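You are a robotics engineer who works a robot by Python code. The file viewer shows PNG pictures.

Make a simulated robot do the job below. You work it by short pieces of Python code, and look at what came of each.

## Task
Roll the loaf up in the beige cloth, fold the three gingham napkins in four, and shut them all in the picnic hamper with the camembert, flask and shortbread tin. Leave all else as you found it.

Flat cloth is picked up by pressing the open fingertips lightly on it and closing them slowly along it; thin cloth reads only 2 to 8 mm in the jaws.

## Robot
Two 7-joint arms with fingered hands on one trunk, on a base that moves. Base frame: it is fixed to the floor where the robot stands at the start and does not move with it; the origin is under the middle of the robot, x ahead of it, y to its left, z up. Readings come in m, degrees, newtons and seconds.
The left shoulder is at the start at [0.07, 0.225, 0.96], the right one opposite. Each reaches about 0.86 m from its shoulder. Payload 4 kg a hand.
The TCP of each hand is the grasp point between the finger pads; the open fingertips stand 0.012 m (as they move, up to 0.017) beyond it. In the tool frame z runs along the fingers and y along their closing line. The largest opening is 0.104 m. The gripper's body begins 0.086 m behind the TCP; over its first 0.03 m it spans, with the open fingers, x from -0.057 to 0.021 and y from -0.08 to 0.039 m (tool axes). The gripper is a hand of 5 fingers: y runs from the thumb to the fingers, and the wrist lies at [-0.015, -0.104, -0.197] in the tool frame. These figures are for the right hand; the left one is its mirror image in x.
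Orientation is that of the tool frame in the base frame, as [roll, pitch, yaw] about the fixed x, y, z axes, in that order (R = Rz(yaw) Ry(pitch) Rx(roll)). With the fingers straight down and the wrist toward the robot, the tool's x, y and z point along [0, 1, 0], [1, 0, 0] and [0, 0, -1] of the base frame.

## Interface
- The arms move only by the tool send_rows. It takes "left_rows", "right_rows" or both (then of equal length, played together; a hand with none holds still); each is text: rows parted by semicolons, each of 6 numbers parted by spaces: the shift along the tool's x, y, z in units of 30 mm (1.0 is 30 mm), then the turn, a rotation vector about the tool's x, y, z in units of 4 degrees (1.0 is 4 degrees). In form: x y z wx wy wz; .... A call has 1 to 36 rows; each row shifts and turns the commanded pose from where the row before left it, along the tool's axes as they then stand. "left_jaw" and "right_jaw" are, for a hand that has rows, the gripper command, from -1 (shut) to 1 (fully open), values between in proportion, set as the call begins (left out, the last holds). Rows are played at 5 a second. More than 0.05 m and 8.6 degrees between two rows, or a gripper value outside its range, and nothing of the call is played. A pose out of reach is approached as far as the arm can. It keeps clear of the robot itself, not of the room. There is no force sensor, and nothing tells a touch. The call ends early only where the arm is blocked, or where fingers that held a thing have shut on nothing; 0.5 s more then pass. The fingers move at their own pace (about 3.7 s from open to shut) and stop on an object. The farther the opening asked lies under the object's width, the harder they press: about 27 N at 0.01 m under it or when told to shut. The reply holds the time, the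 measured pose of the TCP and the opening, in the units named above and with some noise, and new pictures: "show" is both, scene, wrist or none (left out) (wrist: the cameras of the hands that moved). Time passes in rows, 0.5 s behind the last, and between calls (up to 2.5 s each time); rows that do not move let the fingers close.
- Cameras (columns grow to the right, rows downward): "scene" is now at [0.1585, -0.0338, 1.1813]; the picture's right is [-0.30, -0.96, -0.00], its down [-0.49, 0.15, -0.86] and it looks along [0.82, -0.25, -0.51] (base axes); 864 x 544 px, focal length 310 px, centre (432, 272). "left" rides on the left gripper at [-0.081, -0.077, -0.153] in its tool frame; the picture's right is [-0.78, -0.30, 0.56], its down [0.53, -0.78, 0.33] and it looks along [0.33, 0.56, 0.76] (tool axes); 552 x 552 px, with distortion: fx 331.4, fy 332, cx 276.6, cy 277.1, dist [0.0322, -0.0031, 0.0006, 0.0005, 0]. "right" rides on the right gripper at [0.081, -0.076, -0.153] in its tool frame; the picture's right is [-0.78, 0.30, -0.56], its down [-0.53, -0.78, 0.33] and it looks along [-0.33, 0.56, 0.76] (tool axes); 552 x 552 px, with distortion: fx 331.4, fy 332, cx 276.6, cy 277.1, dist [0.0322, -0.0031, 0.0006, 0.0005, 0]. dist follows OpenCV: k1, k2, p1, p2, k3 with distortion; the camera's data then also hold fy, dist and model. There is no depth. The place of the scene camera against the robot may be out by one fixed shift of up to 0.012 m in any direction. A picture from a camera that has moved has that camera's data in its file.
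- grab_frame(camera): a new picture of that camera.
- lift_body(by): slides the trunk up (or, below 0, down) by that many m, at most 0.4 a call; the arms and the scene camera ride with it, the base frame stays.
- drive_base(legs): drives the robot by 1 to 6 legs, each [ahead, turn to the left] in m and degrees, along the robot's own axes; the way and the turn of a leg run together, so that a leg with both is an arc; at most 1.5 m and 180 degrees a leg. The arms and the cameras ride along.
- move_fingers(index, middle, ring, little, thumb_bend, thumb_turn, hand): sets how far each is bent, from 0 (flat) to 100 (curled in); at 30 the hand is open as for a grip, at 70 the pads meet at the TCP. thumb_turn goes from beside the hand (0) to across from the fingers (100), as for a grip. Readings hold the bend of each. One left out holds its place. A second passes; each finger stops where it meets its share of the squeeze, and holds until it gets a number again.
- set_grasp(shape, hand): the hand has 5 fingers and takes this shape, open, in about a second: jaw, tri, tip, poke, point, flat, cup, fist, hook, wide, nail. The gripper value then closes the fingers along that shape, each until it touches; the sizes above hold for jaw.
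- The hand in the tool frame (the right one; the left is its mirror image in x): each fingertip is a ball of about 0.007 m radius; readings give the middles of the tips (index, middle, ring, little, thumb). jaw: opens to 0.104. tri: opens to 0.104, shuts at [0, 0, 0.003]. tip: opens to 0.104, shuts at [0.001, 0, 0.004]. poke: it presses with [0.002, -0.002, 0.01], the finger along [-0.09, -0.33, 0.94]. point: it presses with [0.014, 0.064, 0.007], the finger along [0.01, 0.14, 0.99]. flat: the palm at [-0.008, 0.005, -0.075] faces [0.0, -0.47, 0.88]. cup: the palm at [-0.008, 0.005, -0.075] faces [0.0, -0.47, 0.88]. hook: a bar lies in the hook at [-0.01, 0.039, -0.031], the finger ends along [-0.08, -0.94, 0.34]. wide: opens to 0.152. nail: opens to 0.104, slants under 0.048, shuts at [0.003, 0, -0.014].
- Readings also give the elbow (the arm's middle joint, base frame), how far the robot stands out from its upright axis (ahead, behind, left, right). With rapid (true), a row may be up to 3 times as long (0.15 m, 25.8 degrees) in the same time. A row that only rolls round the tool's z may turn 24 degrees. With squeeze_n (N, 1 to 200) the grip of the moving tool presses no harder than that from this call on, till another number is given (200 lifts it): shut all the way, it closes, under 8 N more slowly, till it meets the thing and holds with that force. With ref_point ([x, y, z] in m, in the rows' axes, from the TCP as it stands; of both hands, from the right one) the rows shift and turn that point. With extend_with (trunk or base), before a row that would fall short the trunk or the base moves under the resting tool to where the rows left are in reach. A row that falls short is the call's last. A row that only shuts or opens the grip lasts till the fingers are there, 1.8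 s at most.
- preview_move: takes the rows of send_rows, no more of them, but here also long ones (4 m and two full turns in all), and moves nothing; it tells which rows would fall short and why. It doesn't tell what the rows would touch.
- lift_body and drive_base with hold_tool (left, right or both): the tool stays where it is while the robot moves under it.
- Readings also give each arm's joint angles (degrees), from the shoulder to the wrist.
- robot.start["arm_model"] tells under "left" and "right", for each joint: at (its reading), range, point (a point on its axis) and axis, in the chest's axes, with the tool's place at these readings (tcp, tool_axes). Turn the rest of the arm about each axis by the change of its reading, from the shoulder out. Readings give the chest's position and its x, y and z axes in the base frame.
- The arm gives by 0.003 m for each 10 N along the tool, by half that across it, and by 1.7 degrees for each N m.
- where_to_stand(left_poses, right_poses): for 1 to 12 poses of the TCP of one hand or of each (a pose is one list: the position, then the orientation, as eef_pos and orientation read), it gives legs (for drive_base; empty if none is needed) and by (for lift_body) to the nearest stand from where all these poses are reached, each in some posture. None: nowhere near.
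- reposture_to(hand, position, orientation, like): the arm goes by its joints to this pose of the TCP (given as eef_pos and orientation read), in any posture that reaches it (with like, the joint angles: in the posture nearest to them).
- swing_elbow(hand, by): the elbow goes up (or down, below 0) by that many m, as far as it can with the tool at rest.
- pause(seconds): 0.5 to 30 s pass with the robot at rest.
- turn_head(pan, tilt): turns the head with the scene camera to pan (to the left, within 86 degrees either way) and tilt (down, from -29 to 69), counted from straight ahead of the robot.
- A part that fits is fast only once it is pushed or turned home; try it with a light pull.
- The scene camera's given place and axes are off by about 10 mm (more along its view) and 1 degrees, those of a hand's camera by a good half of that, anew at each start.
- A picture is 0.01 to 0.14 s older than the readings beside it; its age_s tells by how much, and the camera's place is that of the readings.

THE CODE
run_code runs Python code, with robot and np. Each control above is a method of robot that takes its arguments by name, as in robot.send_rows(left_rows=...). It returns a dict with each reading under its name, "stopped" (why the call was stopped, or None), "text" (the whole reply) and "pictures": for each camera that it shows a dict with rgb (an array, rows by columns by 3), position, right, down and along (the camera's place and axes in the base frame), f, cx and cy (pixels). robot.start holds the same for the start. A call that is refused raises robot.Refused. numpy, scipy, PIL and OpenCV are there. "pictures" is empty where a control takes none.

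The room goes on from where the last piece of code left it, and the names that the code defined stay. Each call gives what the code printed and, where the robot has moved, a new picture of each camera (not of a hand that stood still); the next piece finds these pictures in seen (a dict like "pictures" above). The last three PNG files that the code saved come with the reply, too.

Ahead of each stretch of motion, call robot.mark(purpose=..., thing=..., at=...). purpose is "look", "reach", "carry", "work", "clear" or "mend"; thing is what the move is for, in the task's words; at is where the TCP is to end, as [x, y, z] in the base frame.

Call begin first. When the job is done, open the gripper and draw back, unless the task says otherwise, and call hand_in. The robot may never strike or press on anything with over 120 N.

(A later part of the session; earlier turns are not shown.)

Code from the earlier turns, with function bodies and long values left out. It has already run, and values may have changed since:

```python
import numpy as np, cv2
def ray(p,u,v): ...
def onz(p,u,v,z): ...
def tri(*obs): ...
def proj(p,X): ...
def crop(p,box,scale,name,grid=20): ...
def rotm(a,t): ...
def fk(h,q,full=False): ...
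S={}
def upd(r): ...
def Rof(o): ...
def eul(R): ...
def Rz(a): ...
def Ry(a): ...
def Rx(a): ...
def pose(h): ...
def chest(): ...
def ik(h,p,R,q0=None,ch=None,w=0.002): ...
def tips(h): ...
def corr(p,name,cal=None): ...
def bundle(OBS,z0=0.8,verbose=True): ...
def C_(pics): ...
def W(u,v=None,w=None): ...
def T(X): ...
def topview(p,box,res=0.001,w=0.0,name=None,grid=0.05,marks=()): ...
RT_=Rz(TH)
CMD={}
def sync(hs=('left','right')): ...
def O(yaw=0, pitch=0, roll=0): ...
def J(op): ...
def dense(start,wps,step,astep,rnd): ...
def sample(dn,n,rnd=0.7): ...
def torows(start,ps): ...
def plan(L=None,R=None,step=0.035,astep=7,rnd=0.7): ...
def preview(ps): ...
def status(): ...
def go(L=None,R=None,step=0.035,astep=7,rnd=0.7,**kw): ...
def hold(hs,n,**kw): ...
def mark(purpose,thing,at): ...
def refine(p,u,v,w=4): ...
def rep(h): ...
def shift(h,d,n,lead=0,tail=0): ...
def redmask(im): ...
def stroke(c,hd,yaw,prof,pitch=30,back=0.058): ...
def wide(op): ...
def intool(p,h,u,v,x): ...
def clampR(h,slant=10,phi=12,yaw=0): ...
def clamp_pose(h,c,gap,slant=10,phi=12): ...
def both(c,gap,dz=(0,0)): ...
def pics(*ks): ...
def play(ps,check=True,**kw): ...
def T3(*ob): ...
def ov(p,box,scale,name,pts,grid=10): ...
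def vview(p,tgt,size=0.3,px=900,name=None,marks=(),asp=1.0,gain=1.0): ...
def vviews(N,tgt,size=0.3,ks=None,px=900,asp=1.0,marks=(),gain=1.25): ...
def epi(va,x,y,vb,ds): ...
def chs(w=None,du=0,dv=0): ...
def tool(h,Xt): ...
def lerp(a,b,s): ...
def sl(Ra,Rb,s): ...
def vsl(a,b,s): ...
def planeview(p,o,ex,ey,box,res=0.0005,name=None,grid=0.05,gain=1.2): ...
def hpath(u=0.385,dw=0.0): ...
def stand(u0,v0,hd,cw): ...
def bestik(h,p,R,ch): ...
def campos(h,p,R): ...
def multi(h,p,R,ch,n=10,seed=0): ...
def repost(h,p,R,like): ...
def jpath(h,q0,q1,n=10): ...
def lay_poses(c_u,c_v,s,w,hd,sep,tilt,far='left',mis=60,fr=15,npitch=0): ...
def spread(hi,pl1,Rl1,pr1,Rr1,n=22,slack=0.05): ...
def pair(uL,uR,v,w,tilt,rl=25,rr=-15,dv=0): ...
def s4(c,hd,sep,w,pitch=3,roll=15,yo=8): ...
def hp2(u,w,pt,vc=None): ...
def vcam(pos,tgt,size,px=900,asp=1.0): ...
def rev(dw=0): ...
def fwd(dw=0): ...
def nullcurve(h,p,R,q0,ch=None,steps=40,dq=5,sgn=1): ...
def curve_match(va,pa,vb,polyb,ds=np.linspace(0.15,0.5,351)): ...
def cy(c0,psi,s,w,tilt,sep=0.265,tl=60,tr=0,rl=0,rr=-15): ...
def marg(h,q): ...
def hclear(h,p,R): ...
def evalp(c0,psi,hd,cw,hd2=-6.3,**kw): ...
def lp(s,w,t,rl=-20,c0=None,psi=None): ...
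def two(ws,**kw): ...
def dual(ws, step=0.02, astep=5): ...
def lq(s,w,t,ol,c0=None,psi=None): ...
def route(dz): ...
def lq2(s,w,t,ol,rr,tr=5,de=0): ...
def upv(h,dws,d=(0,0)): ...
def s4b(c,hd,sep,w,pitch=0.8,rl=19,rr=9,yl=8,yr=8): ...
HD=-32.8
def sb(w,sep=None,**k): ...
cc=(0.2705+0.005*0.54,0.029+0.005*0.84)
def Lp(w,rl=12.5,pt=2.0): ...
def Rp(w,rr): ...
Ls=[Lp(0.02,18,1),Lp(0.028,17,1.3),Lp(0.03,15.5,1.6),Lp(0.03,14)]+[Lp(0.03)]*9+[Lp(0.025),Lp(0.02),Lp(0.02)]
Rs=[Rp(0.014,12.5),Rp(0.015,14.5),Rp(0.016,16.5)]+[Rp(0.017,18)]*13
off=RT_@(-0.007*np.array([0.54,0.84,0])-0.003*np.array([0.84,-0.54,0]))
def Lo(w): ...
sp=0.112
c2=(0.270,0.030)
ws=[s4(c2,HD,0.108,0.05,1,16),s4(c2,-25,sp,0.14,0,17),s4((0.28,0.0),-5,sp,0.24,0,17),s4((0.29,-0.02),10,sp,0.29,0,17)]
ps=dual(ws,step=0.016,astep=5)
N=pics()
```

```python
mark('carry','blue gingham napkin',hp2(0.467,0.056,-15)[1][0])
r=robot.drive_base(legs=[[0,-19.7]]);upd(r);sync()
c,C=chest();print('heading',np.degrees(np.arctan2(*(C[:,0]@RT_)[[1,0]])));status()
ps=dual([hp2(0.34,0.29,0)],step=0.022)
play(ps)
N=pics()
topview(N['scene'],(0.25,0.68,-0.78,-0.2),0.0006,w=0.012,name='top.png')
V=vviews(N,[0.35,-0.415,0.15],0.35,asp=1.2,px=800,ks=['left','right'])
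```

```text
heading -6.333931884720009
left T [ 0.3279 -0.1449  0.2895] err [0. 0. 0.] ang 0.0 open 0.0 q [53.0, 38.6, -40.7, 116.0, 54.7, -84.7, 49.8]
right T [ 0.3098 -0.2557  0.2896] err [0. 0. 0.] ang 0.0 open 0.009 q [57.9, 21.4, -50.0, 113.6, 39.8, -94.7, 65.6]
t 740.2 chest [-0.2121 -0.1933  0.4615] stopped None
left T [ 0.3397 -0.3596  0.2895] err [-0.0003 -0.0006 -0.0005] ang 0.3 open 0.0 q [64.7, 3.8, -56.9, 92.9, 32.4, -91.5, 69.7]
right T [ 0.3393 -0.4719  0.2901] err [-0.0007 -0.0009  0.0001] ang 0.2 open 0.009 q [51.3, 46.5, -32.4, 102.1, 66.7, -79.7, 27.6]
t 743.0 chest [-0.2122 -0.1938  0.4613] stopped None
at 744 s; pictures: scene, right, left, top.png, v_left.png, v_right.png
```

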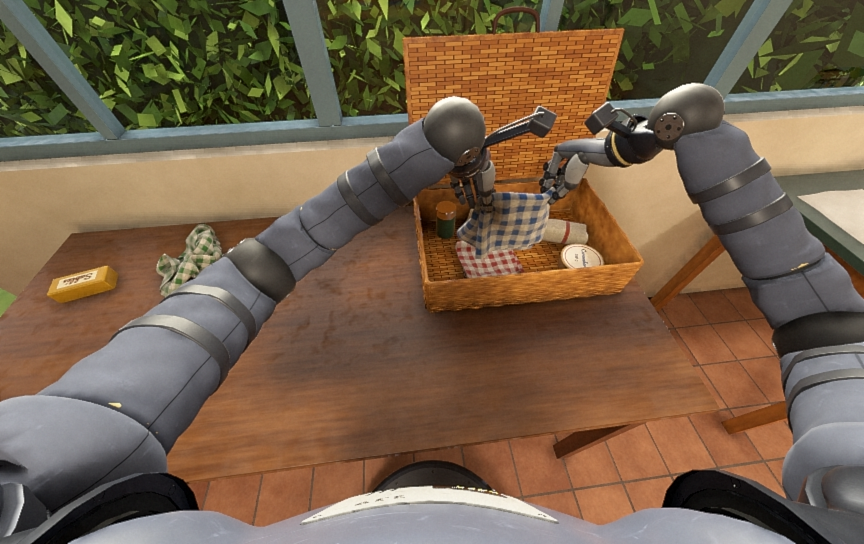

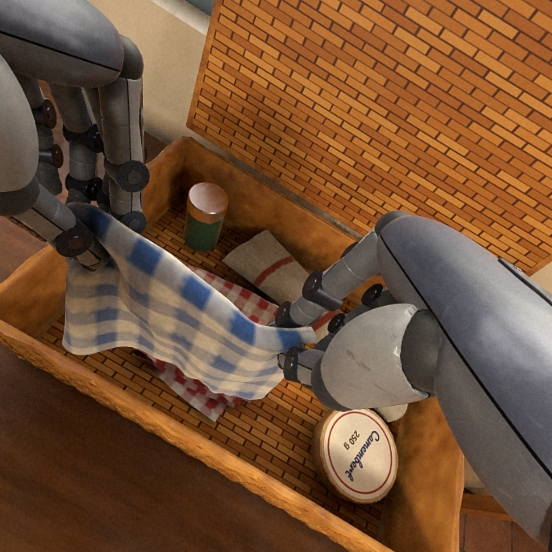

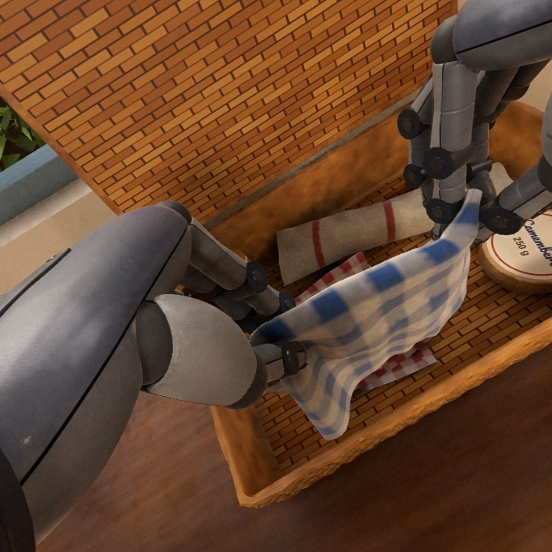

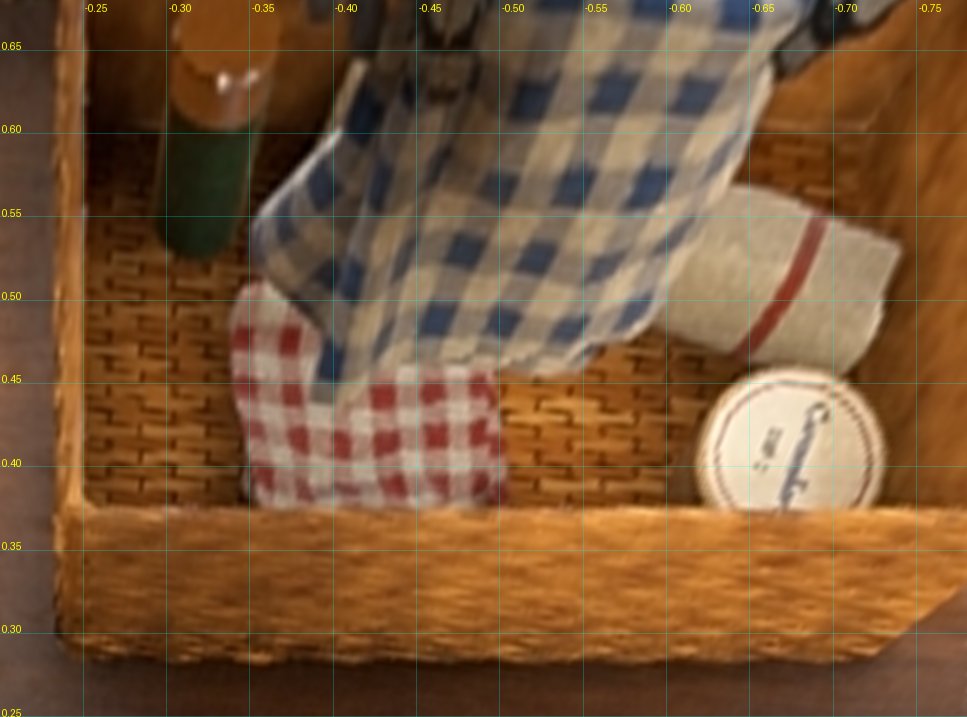

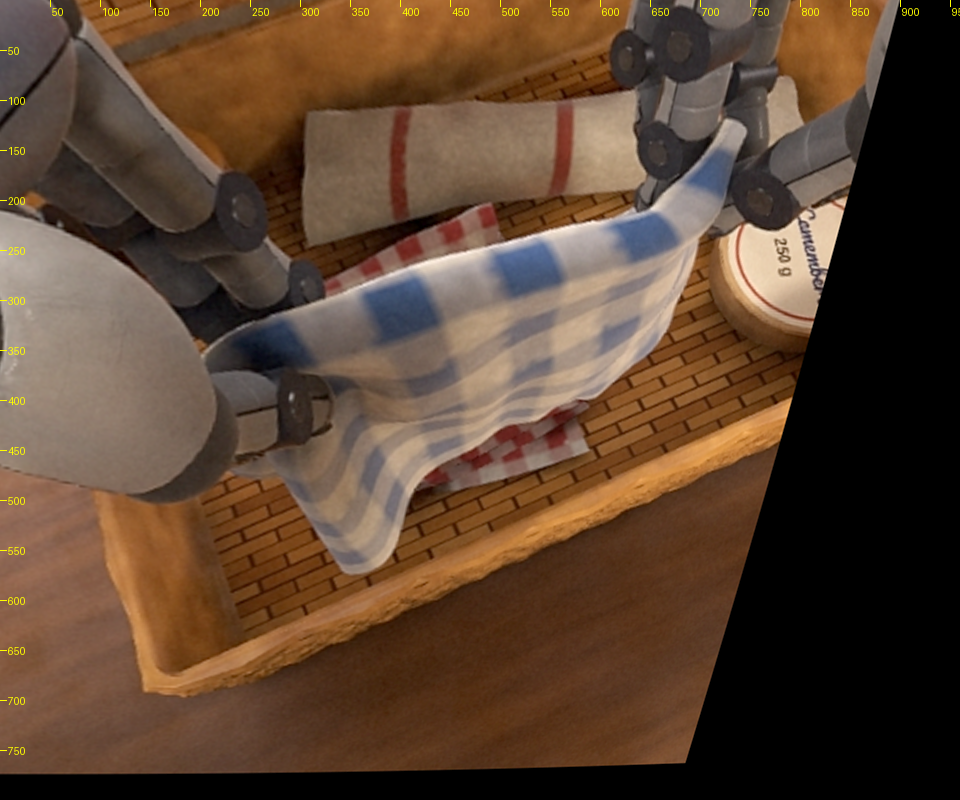

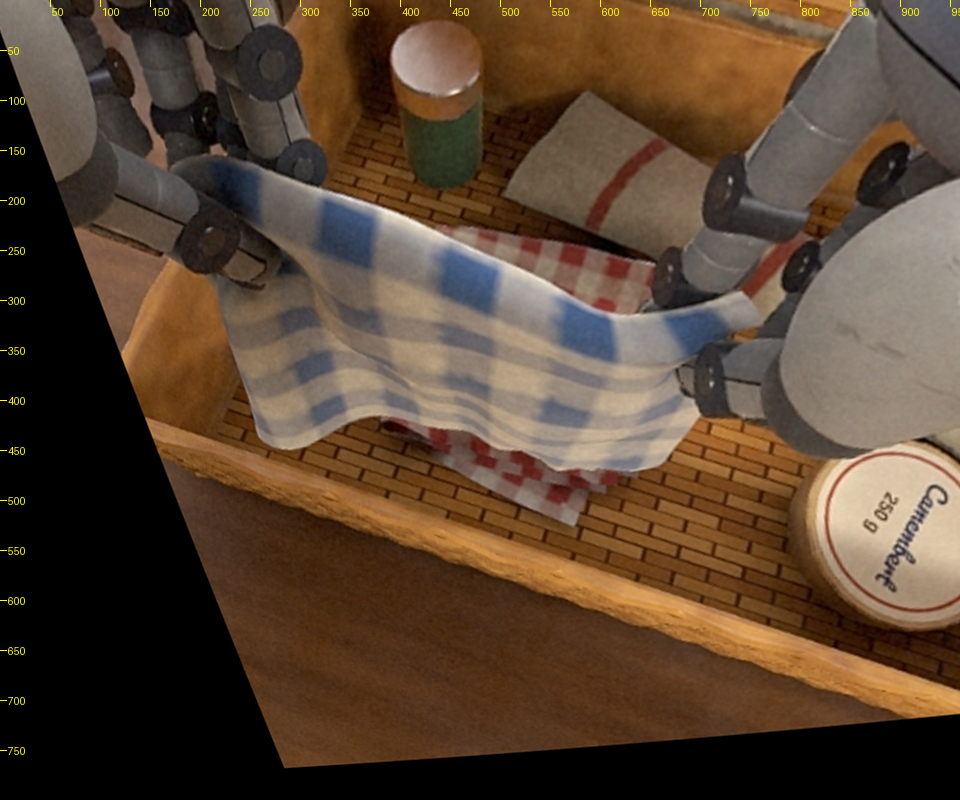

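```python
N=pics();V=vviews(N,[0.35,-0.40,0.19],0.22,asp=1.2,px=800)
```

```text
at 744 s; pictures: v_scene.png, v_left.png, v_right.png
```

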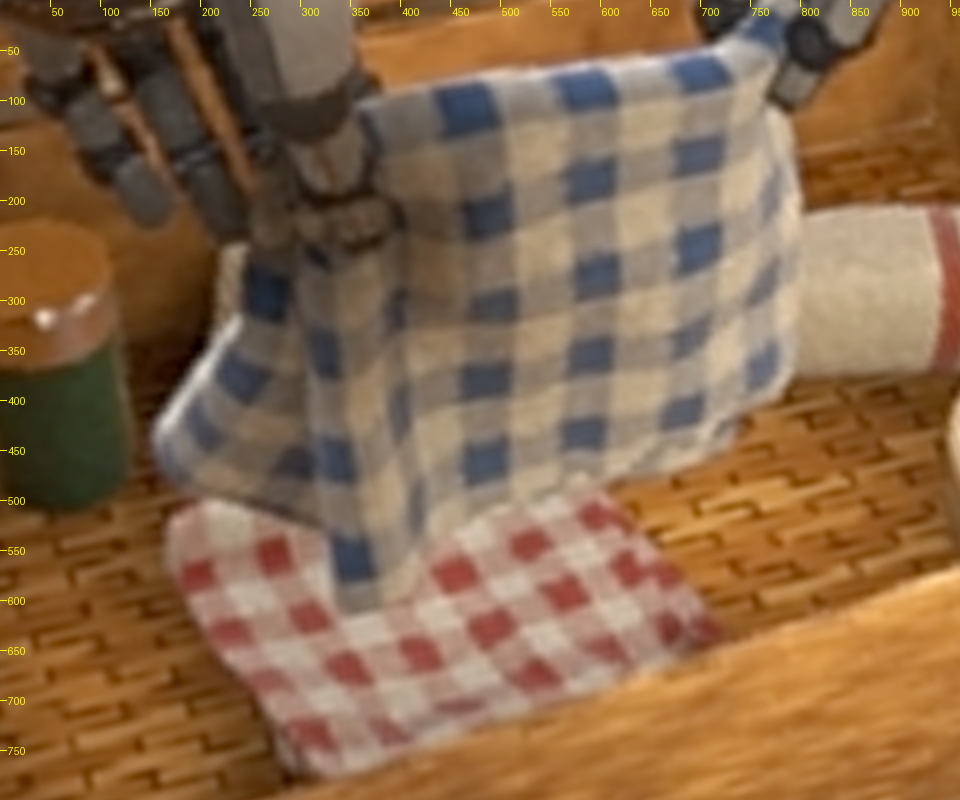

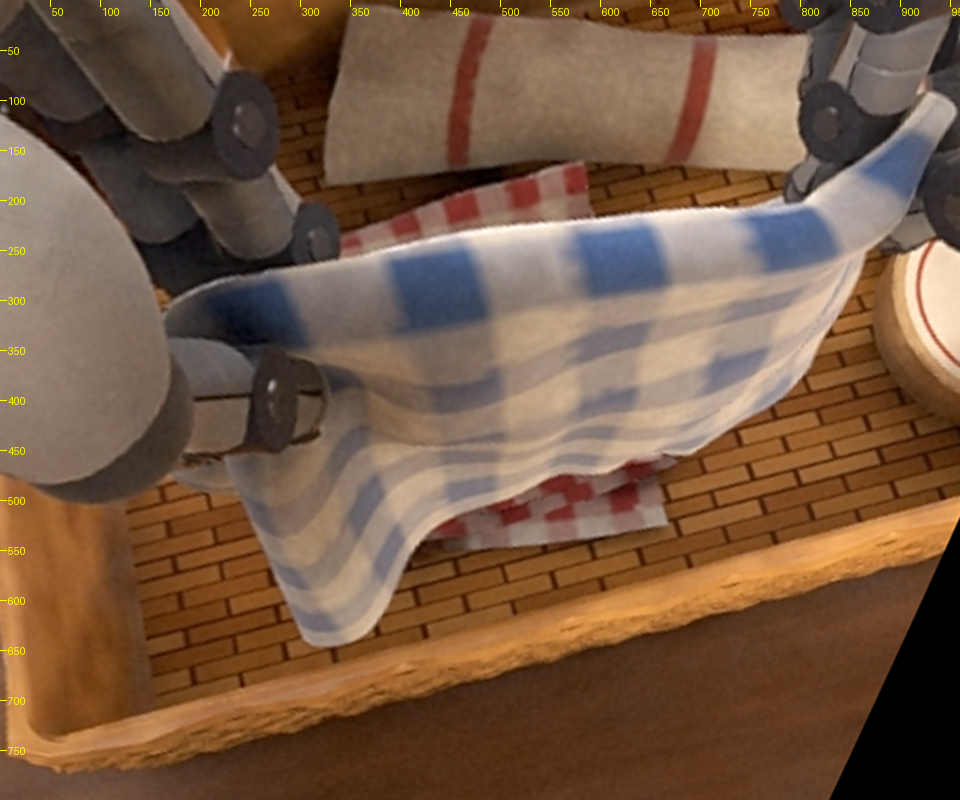

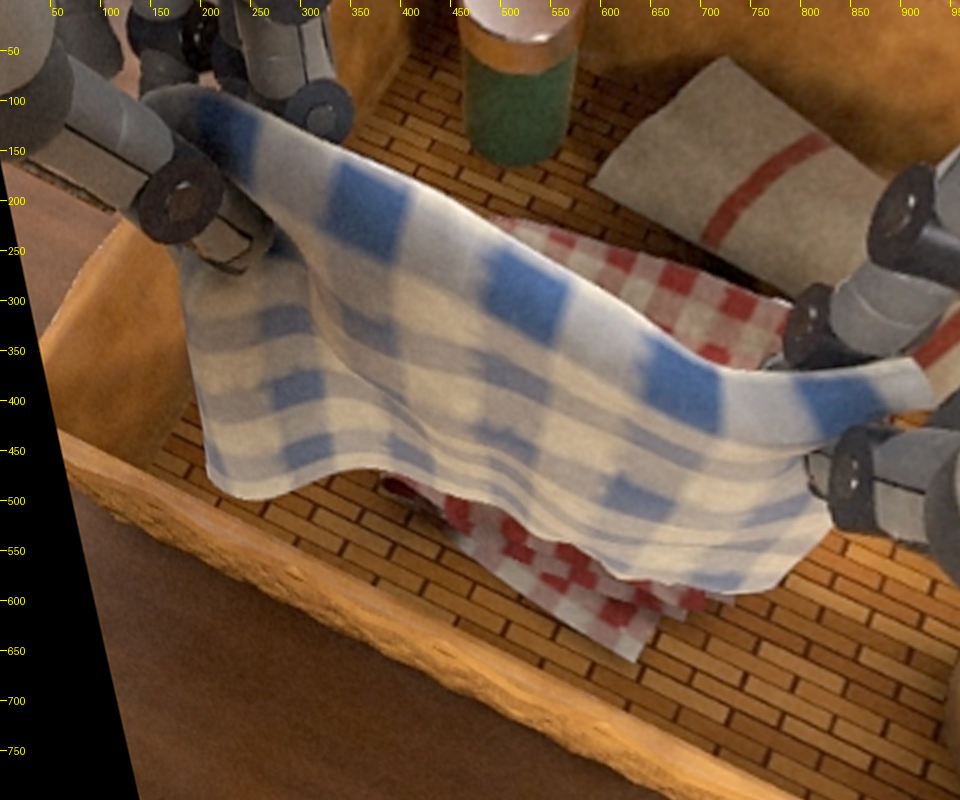

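```python
sc,le,ri=V['scene'],V['left'],V['right']
print('near left corner',T3((sc,345,612),(le,312,642),(ri,222,492)))
print('near mid',T3((sc,487,460),(le,470,492),(ri,412,455)))
print('far left',T3((sc,165,470),(le,190,485)), epi(sc,165,470,le,[0.72,0.75,0.78,0.81]))
print('near right',epi(sc,790,385,ri,[0.72,0.75,0.78,0.81]))
print('ridge',T3((sc,465,108),(le,438,290),(ri,368,212)))
```

```text
near left corner (array([ 0.2994, -0.3425,  0.1785]), [0.0024, 0.0017, 0.0036])
near mid (array([ 0.3259, -0.3912,  0.1926]), [0.0005, 0.0009, 0.0011])
far left (array([ 0.3483, -0.315 ,  0.1952]), [0.0058, 0.0058]) [([0.399, -0.321, 0.148], [205.0, 360.0]), ([0.42, -0.326, 0.127], [224.0, 324.0]), ([0.44, -0.331, 0.106], [241.0, 294.0]), ([0.461, -0.335, 0.085], [255.0, 267.0])]
near right [([0.343, -0.495, 0.166], [775.0, 591.0]), ([0.362, -0.507, 0.145], [815.0, 566.0]), ([0.38, -0.519, 0.125], [850.0, 544.0]), ([0.399, -0.531, 0.104], [880.0, 526.0])]
ridge (array([ 0.3322, -0.3882,  0.3062]), [0.0004, 0.0002, 0.0005])
at 744 s; pictures: none, as the robot has not moved
```

```python
play(dual([hp2(0.354,0.288,0)],step=0.007),quiet=True)
r=robot.lift_body(by=-0.072);upd(r);sync()
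ps=dual([hp2(0.345,0.20,-4),hp2(0.326,0.172,-13),hp2(0.327,0.144,-14),hp2(0.347,0.121,-14),hp2(0.38,0.091,-15)],step=0.012,astep=3)
play(ps)
N=pics();V=vviews(N,[0.37,-0.41,0.05],0.25,asp=1.2,px=800)
```

```text
left T [ 0.3803 -0.3582  0.0907] err [ 0.0003  0.0008 -0.0003] ang 0.3 open 0.0 q [59.3, -0.4, -56.0, 67.5, 38.3, -79.2, 58.4]
right T [ 0.38   -0.4705  0.0906] err [ 0.      0.0005 -0.0004] ang 0.5 open 0.009 q [52.9, 35.0, -41.9, 76.3, 64.2, -78.4, 17.3]
t 750.5 chest [-0.2125 -0.1926  0.3896] stopped None
at 751 s; pictures: scene, right, left, v_scene.png, v_left.png, v_right.png
```

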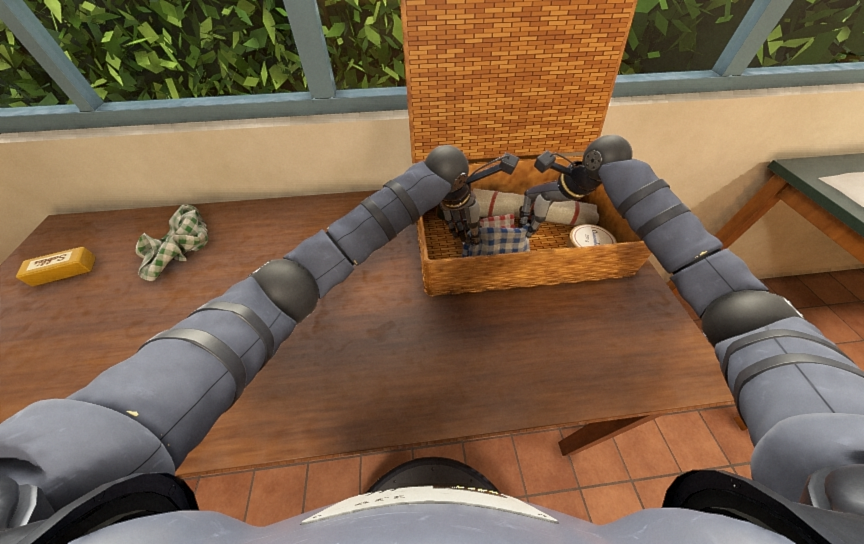

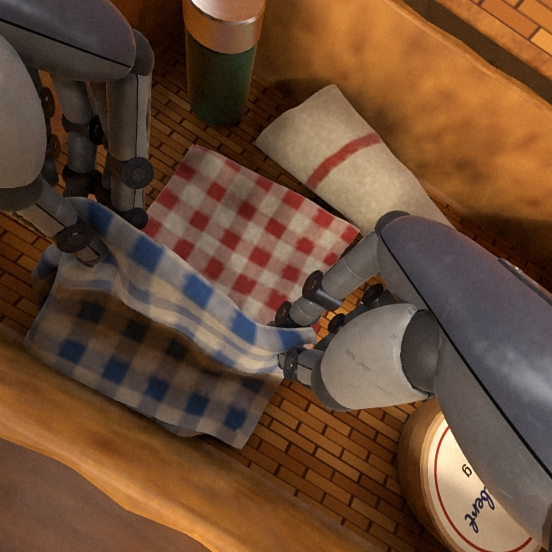

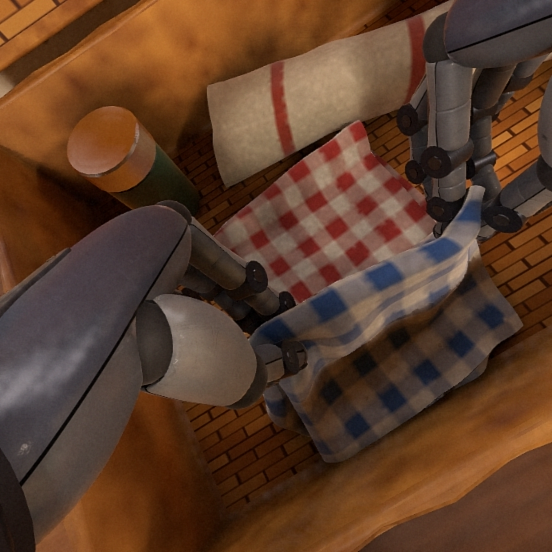

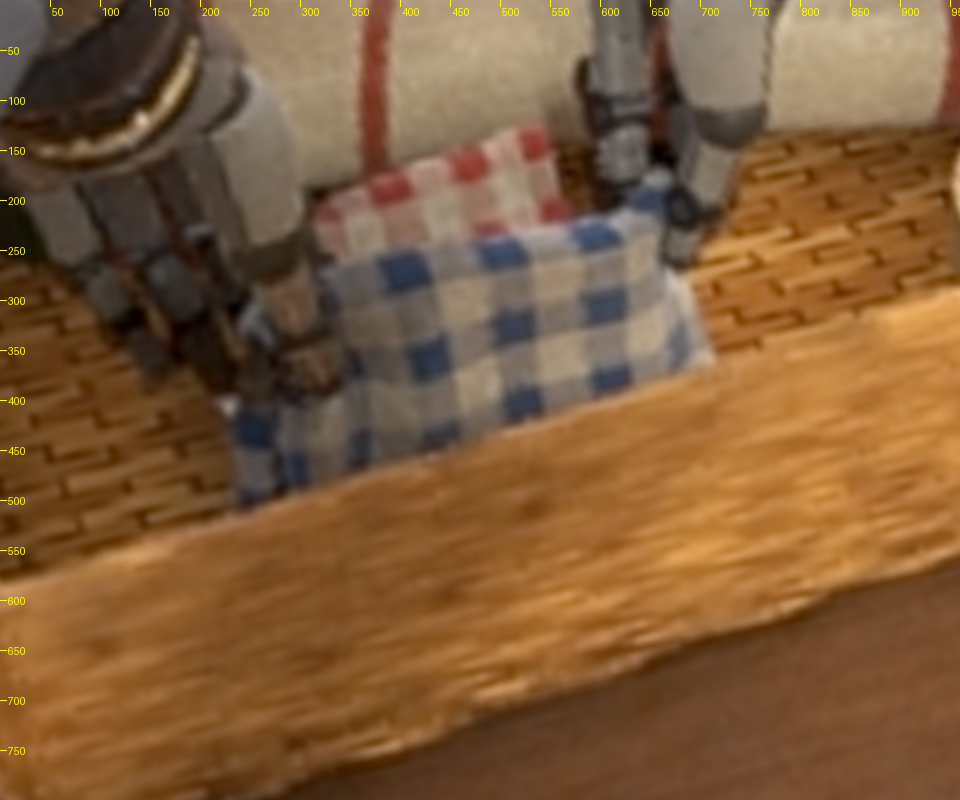

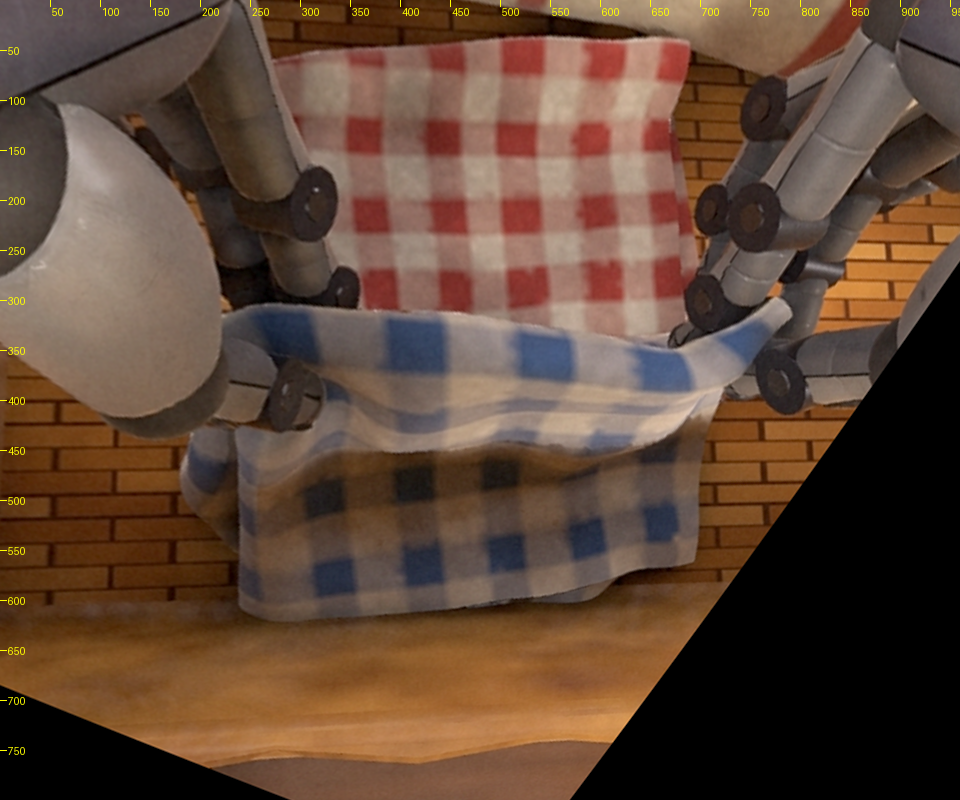

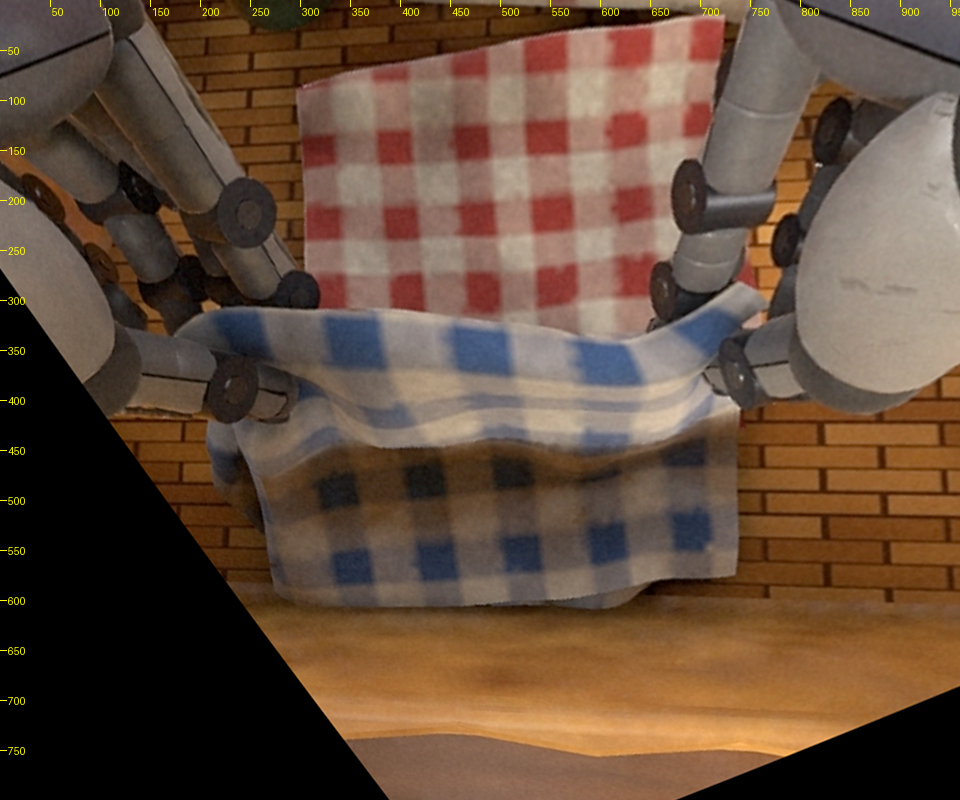

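```python
ps=dual([hp2(0.43,0.063,-15),hp2(0.467,0.056,-15)],step=0.012,astep=3)
play(ps)
N=pics();V=vviews(N,[0.41,-0.415,0.025],0.25,asp=1.2,px=800)
```

```text
left T [ 0.4671 -0.3588  0.0558] err [ 0.0001  0.0002 -0.0002] ang 0.3 open 0.0 q [72.2, -11.5, -66.6, 24.6, 57.9, -57.9, 40.3]
right T [ 0.4674 -0.4702  0.0557] err [ 0.0004  0.0008 -0.0003] ang 0.3 open 0.009 q [65.1, 18.3, -44.0, 37.0, 63.5, -70.2, -1.3]
t 753.0 chest [-0.2125 -0.1927  0.389 ] stopped None
at 753 s; pictures: scene, right, left, v_scene.png, v_left.png, v_right.png
```

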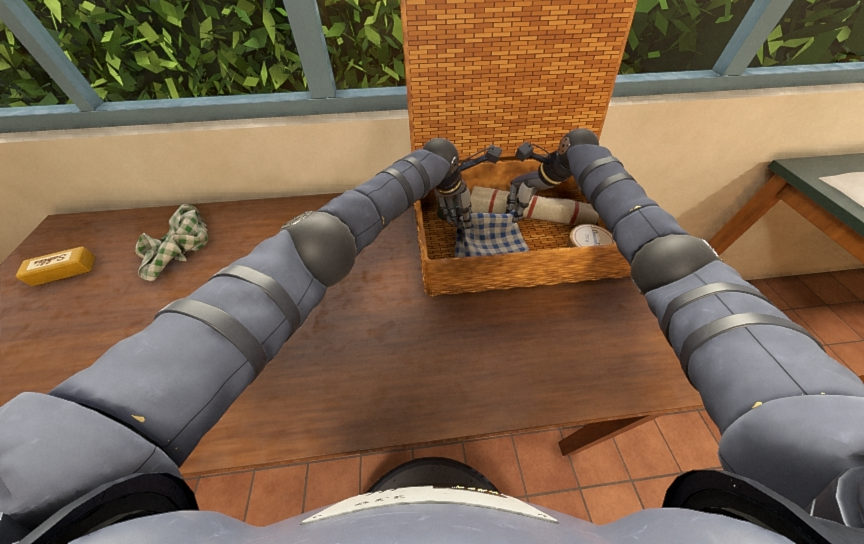

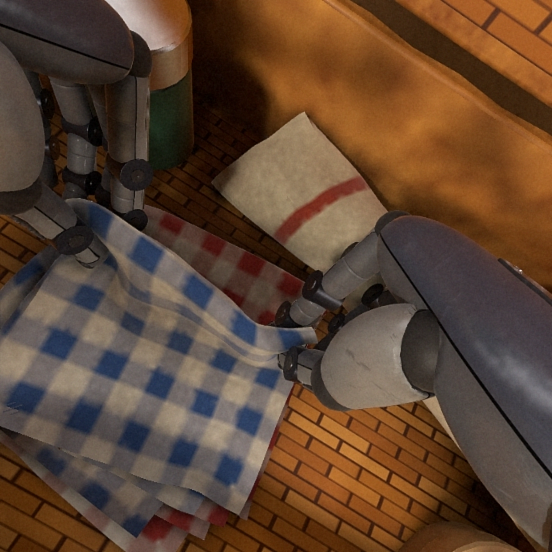

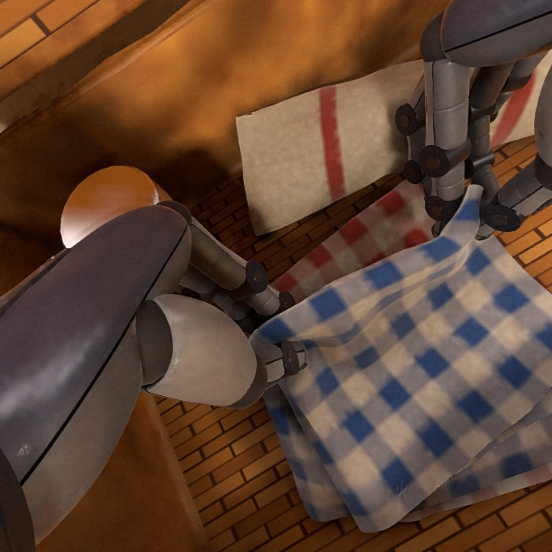

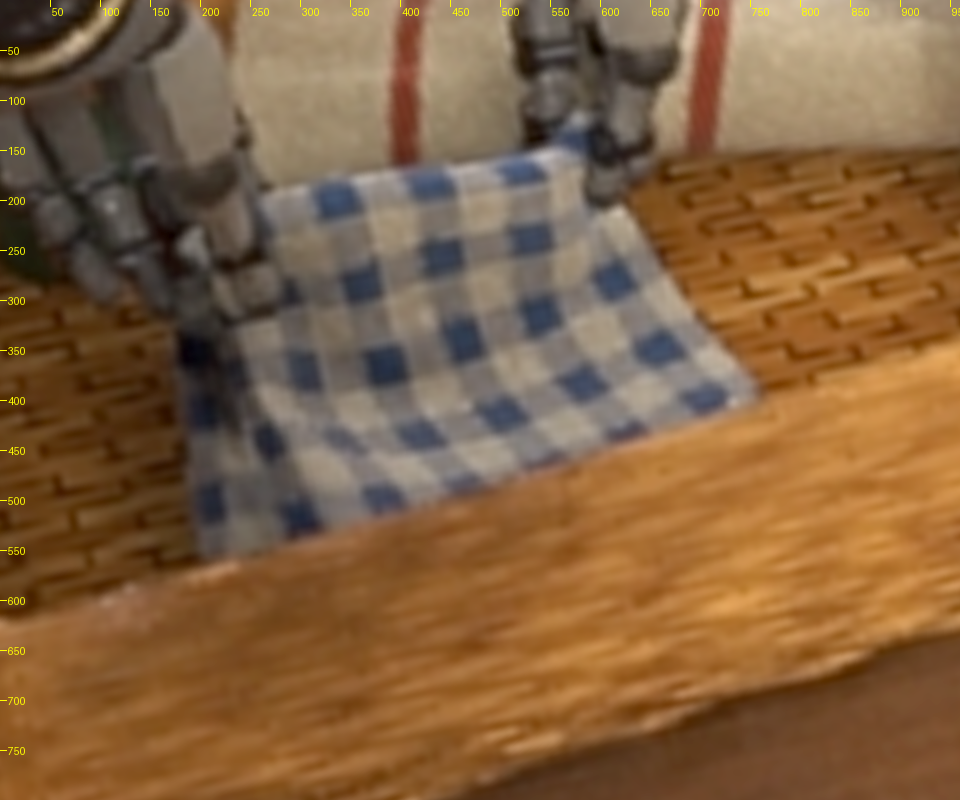

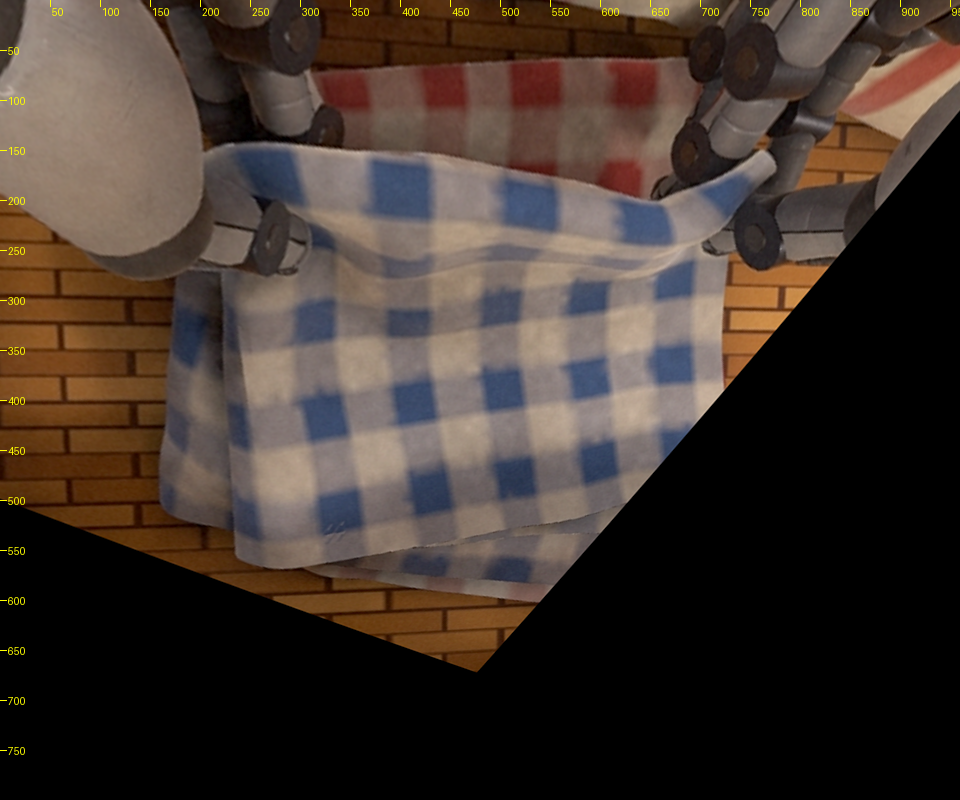

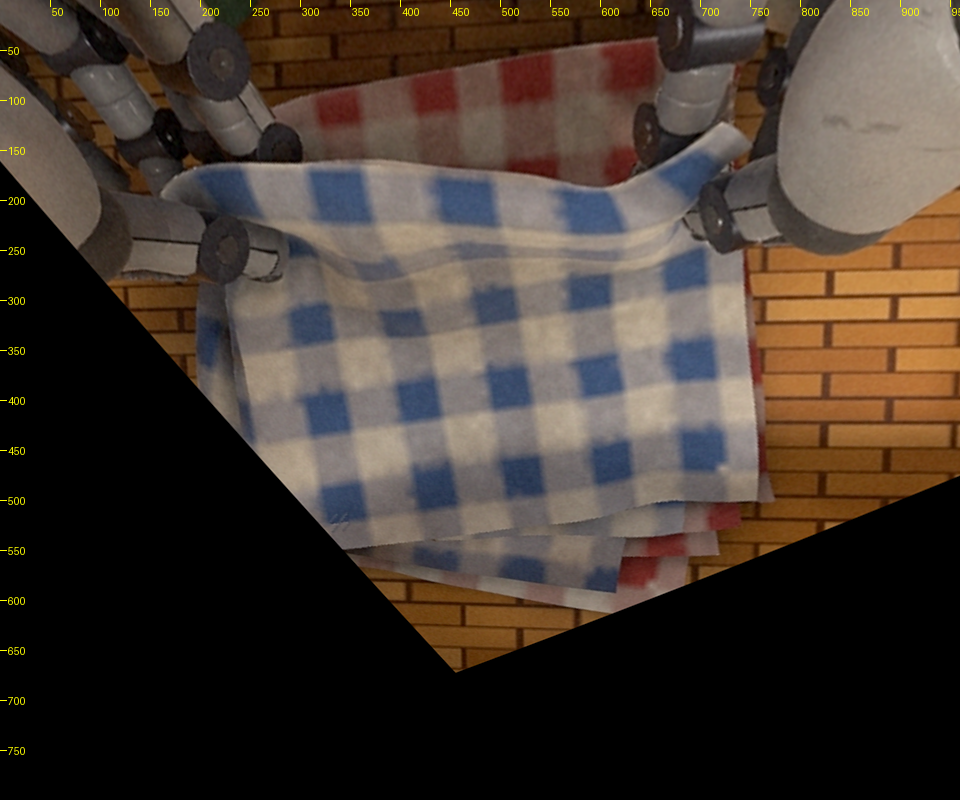

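```python
mark('clear','blue gingham napkin',hp2(0.46,0.17,-8)[1][0])
ws=[hp2(lerp(0.467,0.462,s),lerp(0.056,0.046,s),-15) for s in (0.3,0.6,1,1,1,1)]
play({'left':[a[0] for a in ws],'right':[a[1] for a in ws]},jl=0.024,jr=0.024,quiet=True)
ps=dual([hp2(0.465,0.066,-15),hp2(0.473,0.09,-14),hp2(0.45,0.17,-6)],step=0.012)
play(ps)
N=pics();V=vviews(N,[0.41,-0.415,0.025],0.28,asp=1.2,px=800)
```

```text
left T [ 0.45   -0.3583  0.1694] err [-0.      0.0007 -0.0006] ang 0.2 open 0.0246 q [82.9, 3.2, -81.9, 58.5, 61.9, -62.8, 63.6]
right T [ 0.4499 -0.4707  0.1691] err [-0.0001  0.0003 -0.0009] ang 0.2 open 0.0249 q [63.8, 29.8, -41.1, 65.4, 64.3, -76.1, 11.9]
t 757.1 chest [-0.2125 -0.1927  0.3904] stopped None
at 757 s; pictures: scene, right, left, v_scene.png, v_left.png, v_right.png
```

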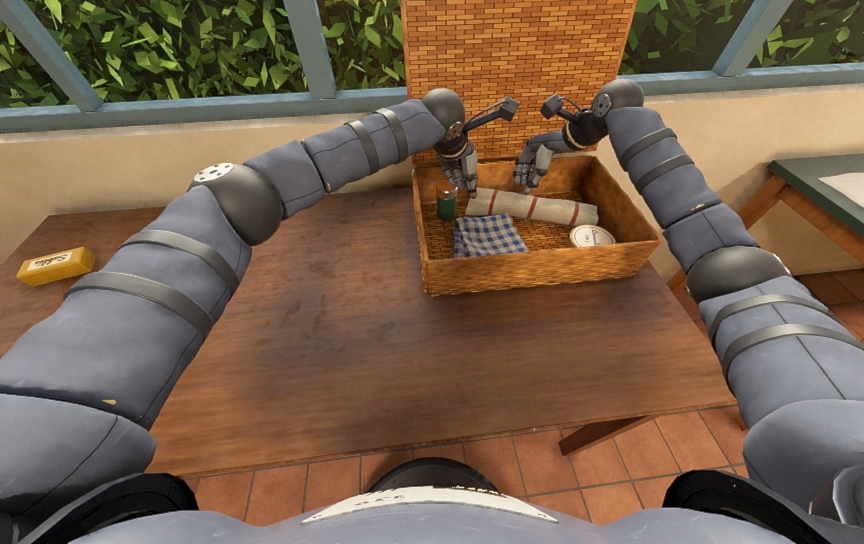

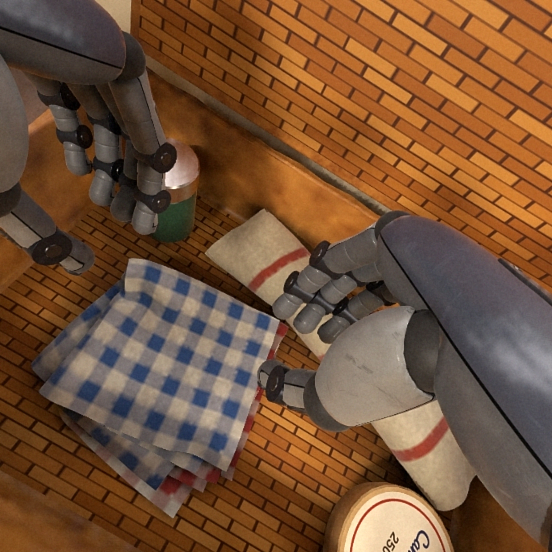

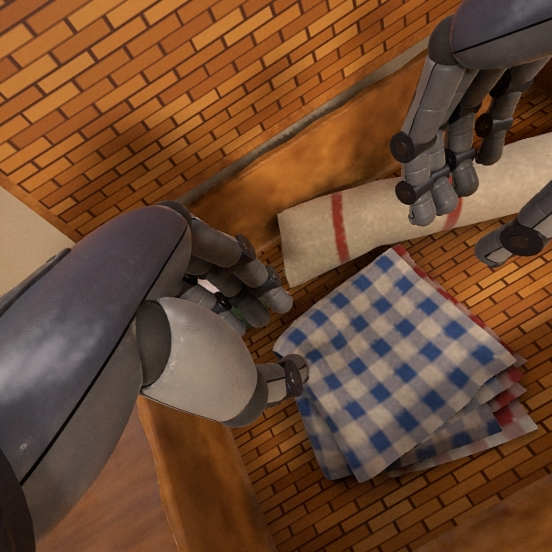

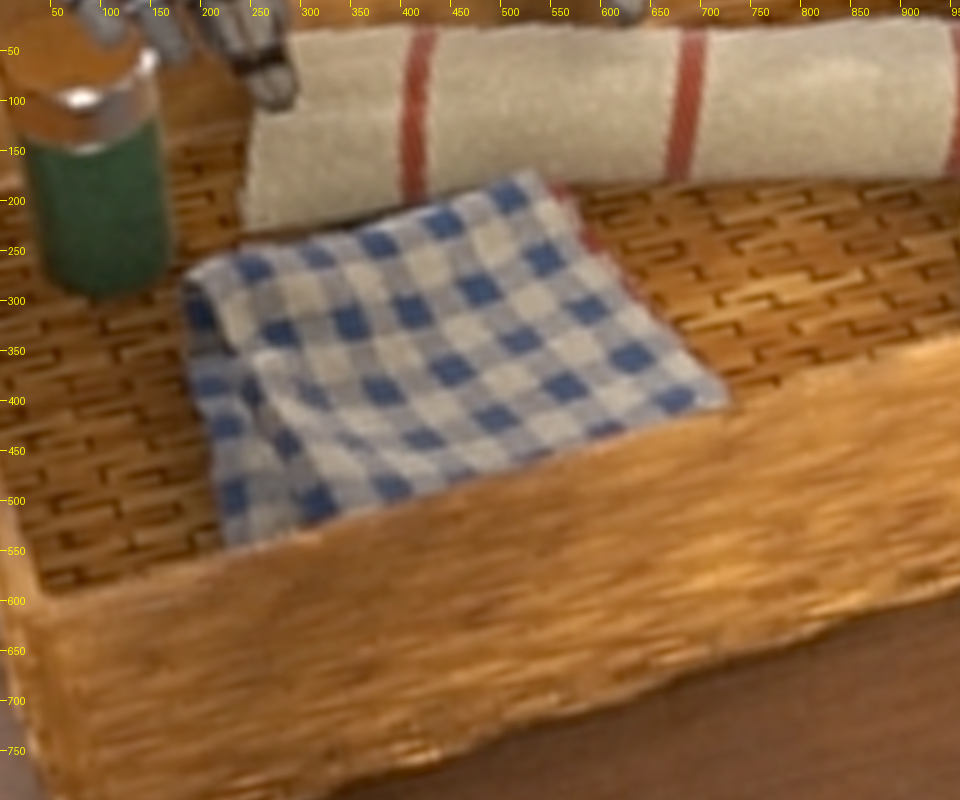

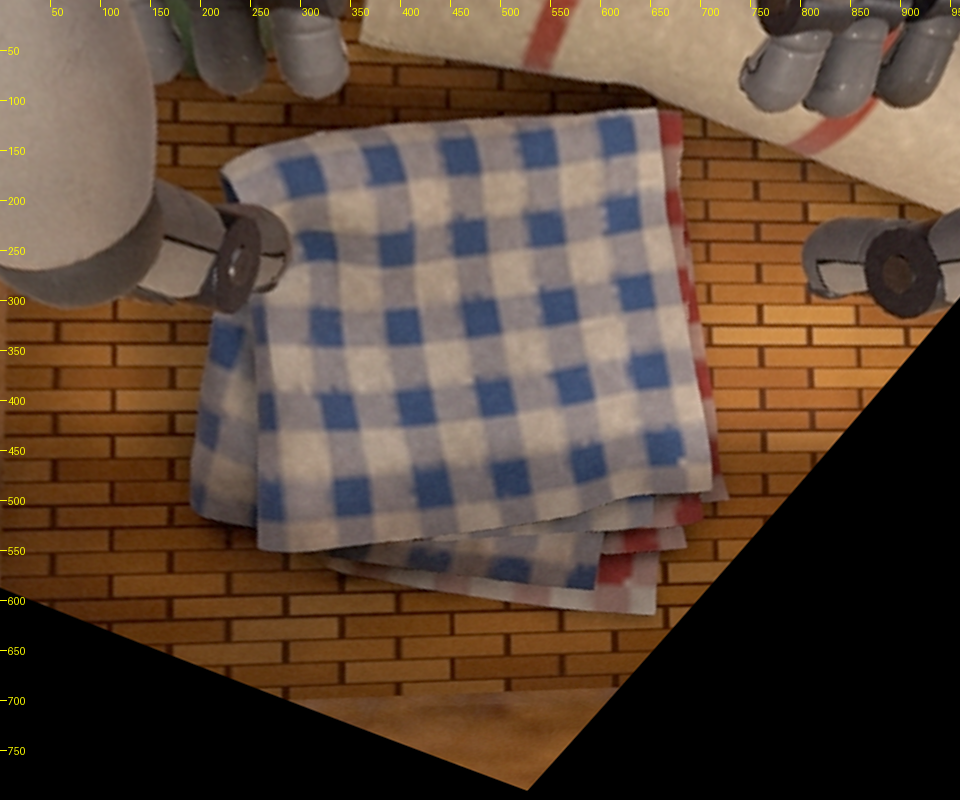

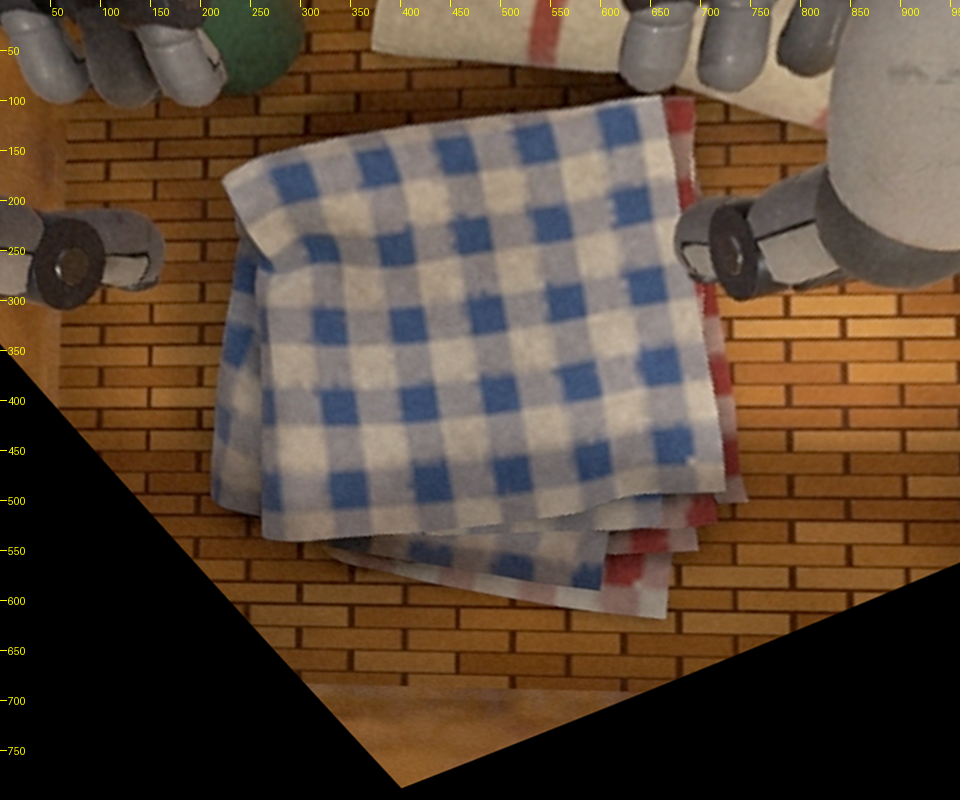

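```python
def simq(h,ps,every=3,ch=None):
    q=np.array(S[h+'_joint angles'],float)
    for i,(pp,RR) in enumerate(ps):
        a=ik(h,pp,RR,q,ch);q=a[0]
        if i%every==0 or i==len(ps)-1: print(h,i,q,a[1],T(a[3]).round(2))
    return q
ps=plan(L=[(W(0.40,-0.2,0.21),O(-5,5,-10)),(W(0.39,0.1,0.19),O(5,10,-3)),(W(0.40,0.33,0.16),O(20,15,0))],R=[(W(0.38,-0.42,0.22),O(12,0,25)),(W(0.27,-0.2,0.24),O(15,5,40))],step=0.04)
simq('left',ps['left']);print(preview(ps)[:80])
mark('reach','green gingham napkin',W(0.44,0.41,0.03))
play(ps,jl=0.05,jr=0.036)
N=pics();V=vviews(N,[0.53,0.41,0.02],0.22,asp=1.5)
```

```text
left 0 [ 83.    4.4 -82.1  60.6  61.4 -63.1  64.3] 0.0 [ 0.21 -0.01  0.35]
left 3 [ 84.7  24.2 -83.9  90.9  52.7 -69.8  75.5] 0.0 [0.2  0.11 0.36]
left 6 [ 85.1  42.2 -84.5 107.8  48.6 -71.7  76.6] 0.0 [0.16 0.2  0.37]
left 9 [ 83.9  59.1 -85.1 114.1  47.5 -67.3  71.7] 0.0 [0.1  0.27 0.37]
left 12 [ 82.4  74.1 -85.9 114.3  47.3 -59.1  64.3] 0.0 [0.02 0.32 0.38]
left 15 [ 80.2  83.4 -87.4 107.3  46.  -50.2  60.5] 0.0 [-0.03  0.34  0.38]
left 18 [ 78.1  87.3 -89.1  95.7  45.8 -41.1  57.7] 0.0 [-0.05  0.35  0.38]
left 19 [ 78.   87.4 -89.2  94.9  45.9 -40.6  57.5] 0.0 [-0.05  0.35  0.38]
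every row is in reach
left fingertips at the last pose, as now bent (base frame)
left T [0.3974 0.3311 0.1582] err [-0.0026  0.0011 -0.0018] ang 0.3 open 0.0493 q [76.5, 87.9, -87.3, 95.3, 46.4, -41.0, 56.9]
right T [ 0.2695 -0.1999  0.2394] err [-0.0005  0.0001 -0.0006] ang 0.2 open 0.0362 q [46.3, 23.3, -40.3, 117.6, 55.0, -72.8, 55.2]
t 761.5 chest [-0.2121 -0.1926  0.387 ] stopped None
at 761 s; pictures: scene, right, left, v_scene.png, v_left.png, v_right.png
```

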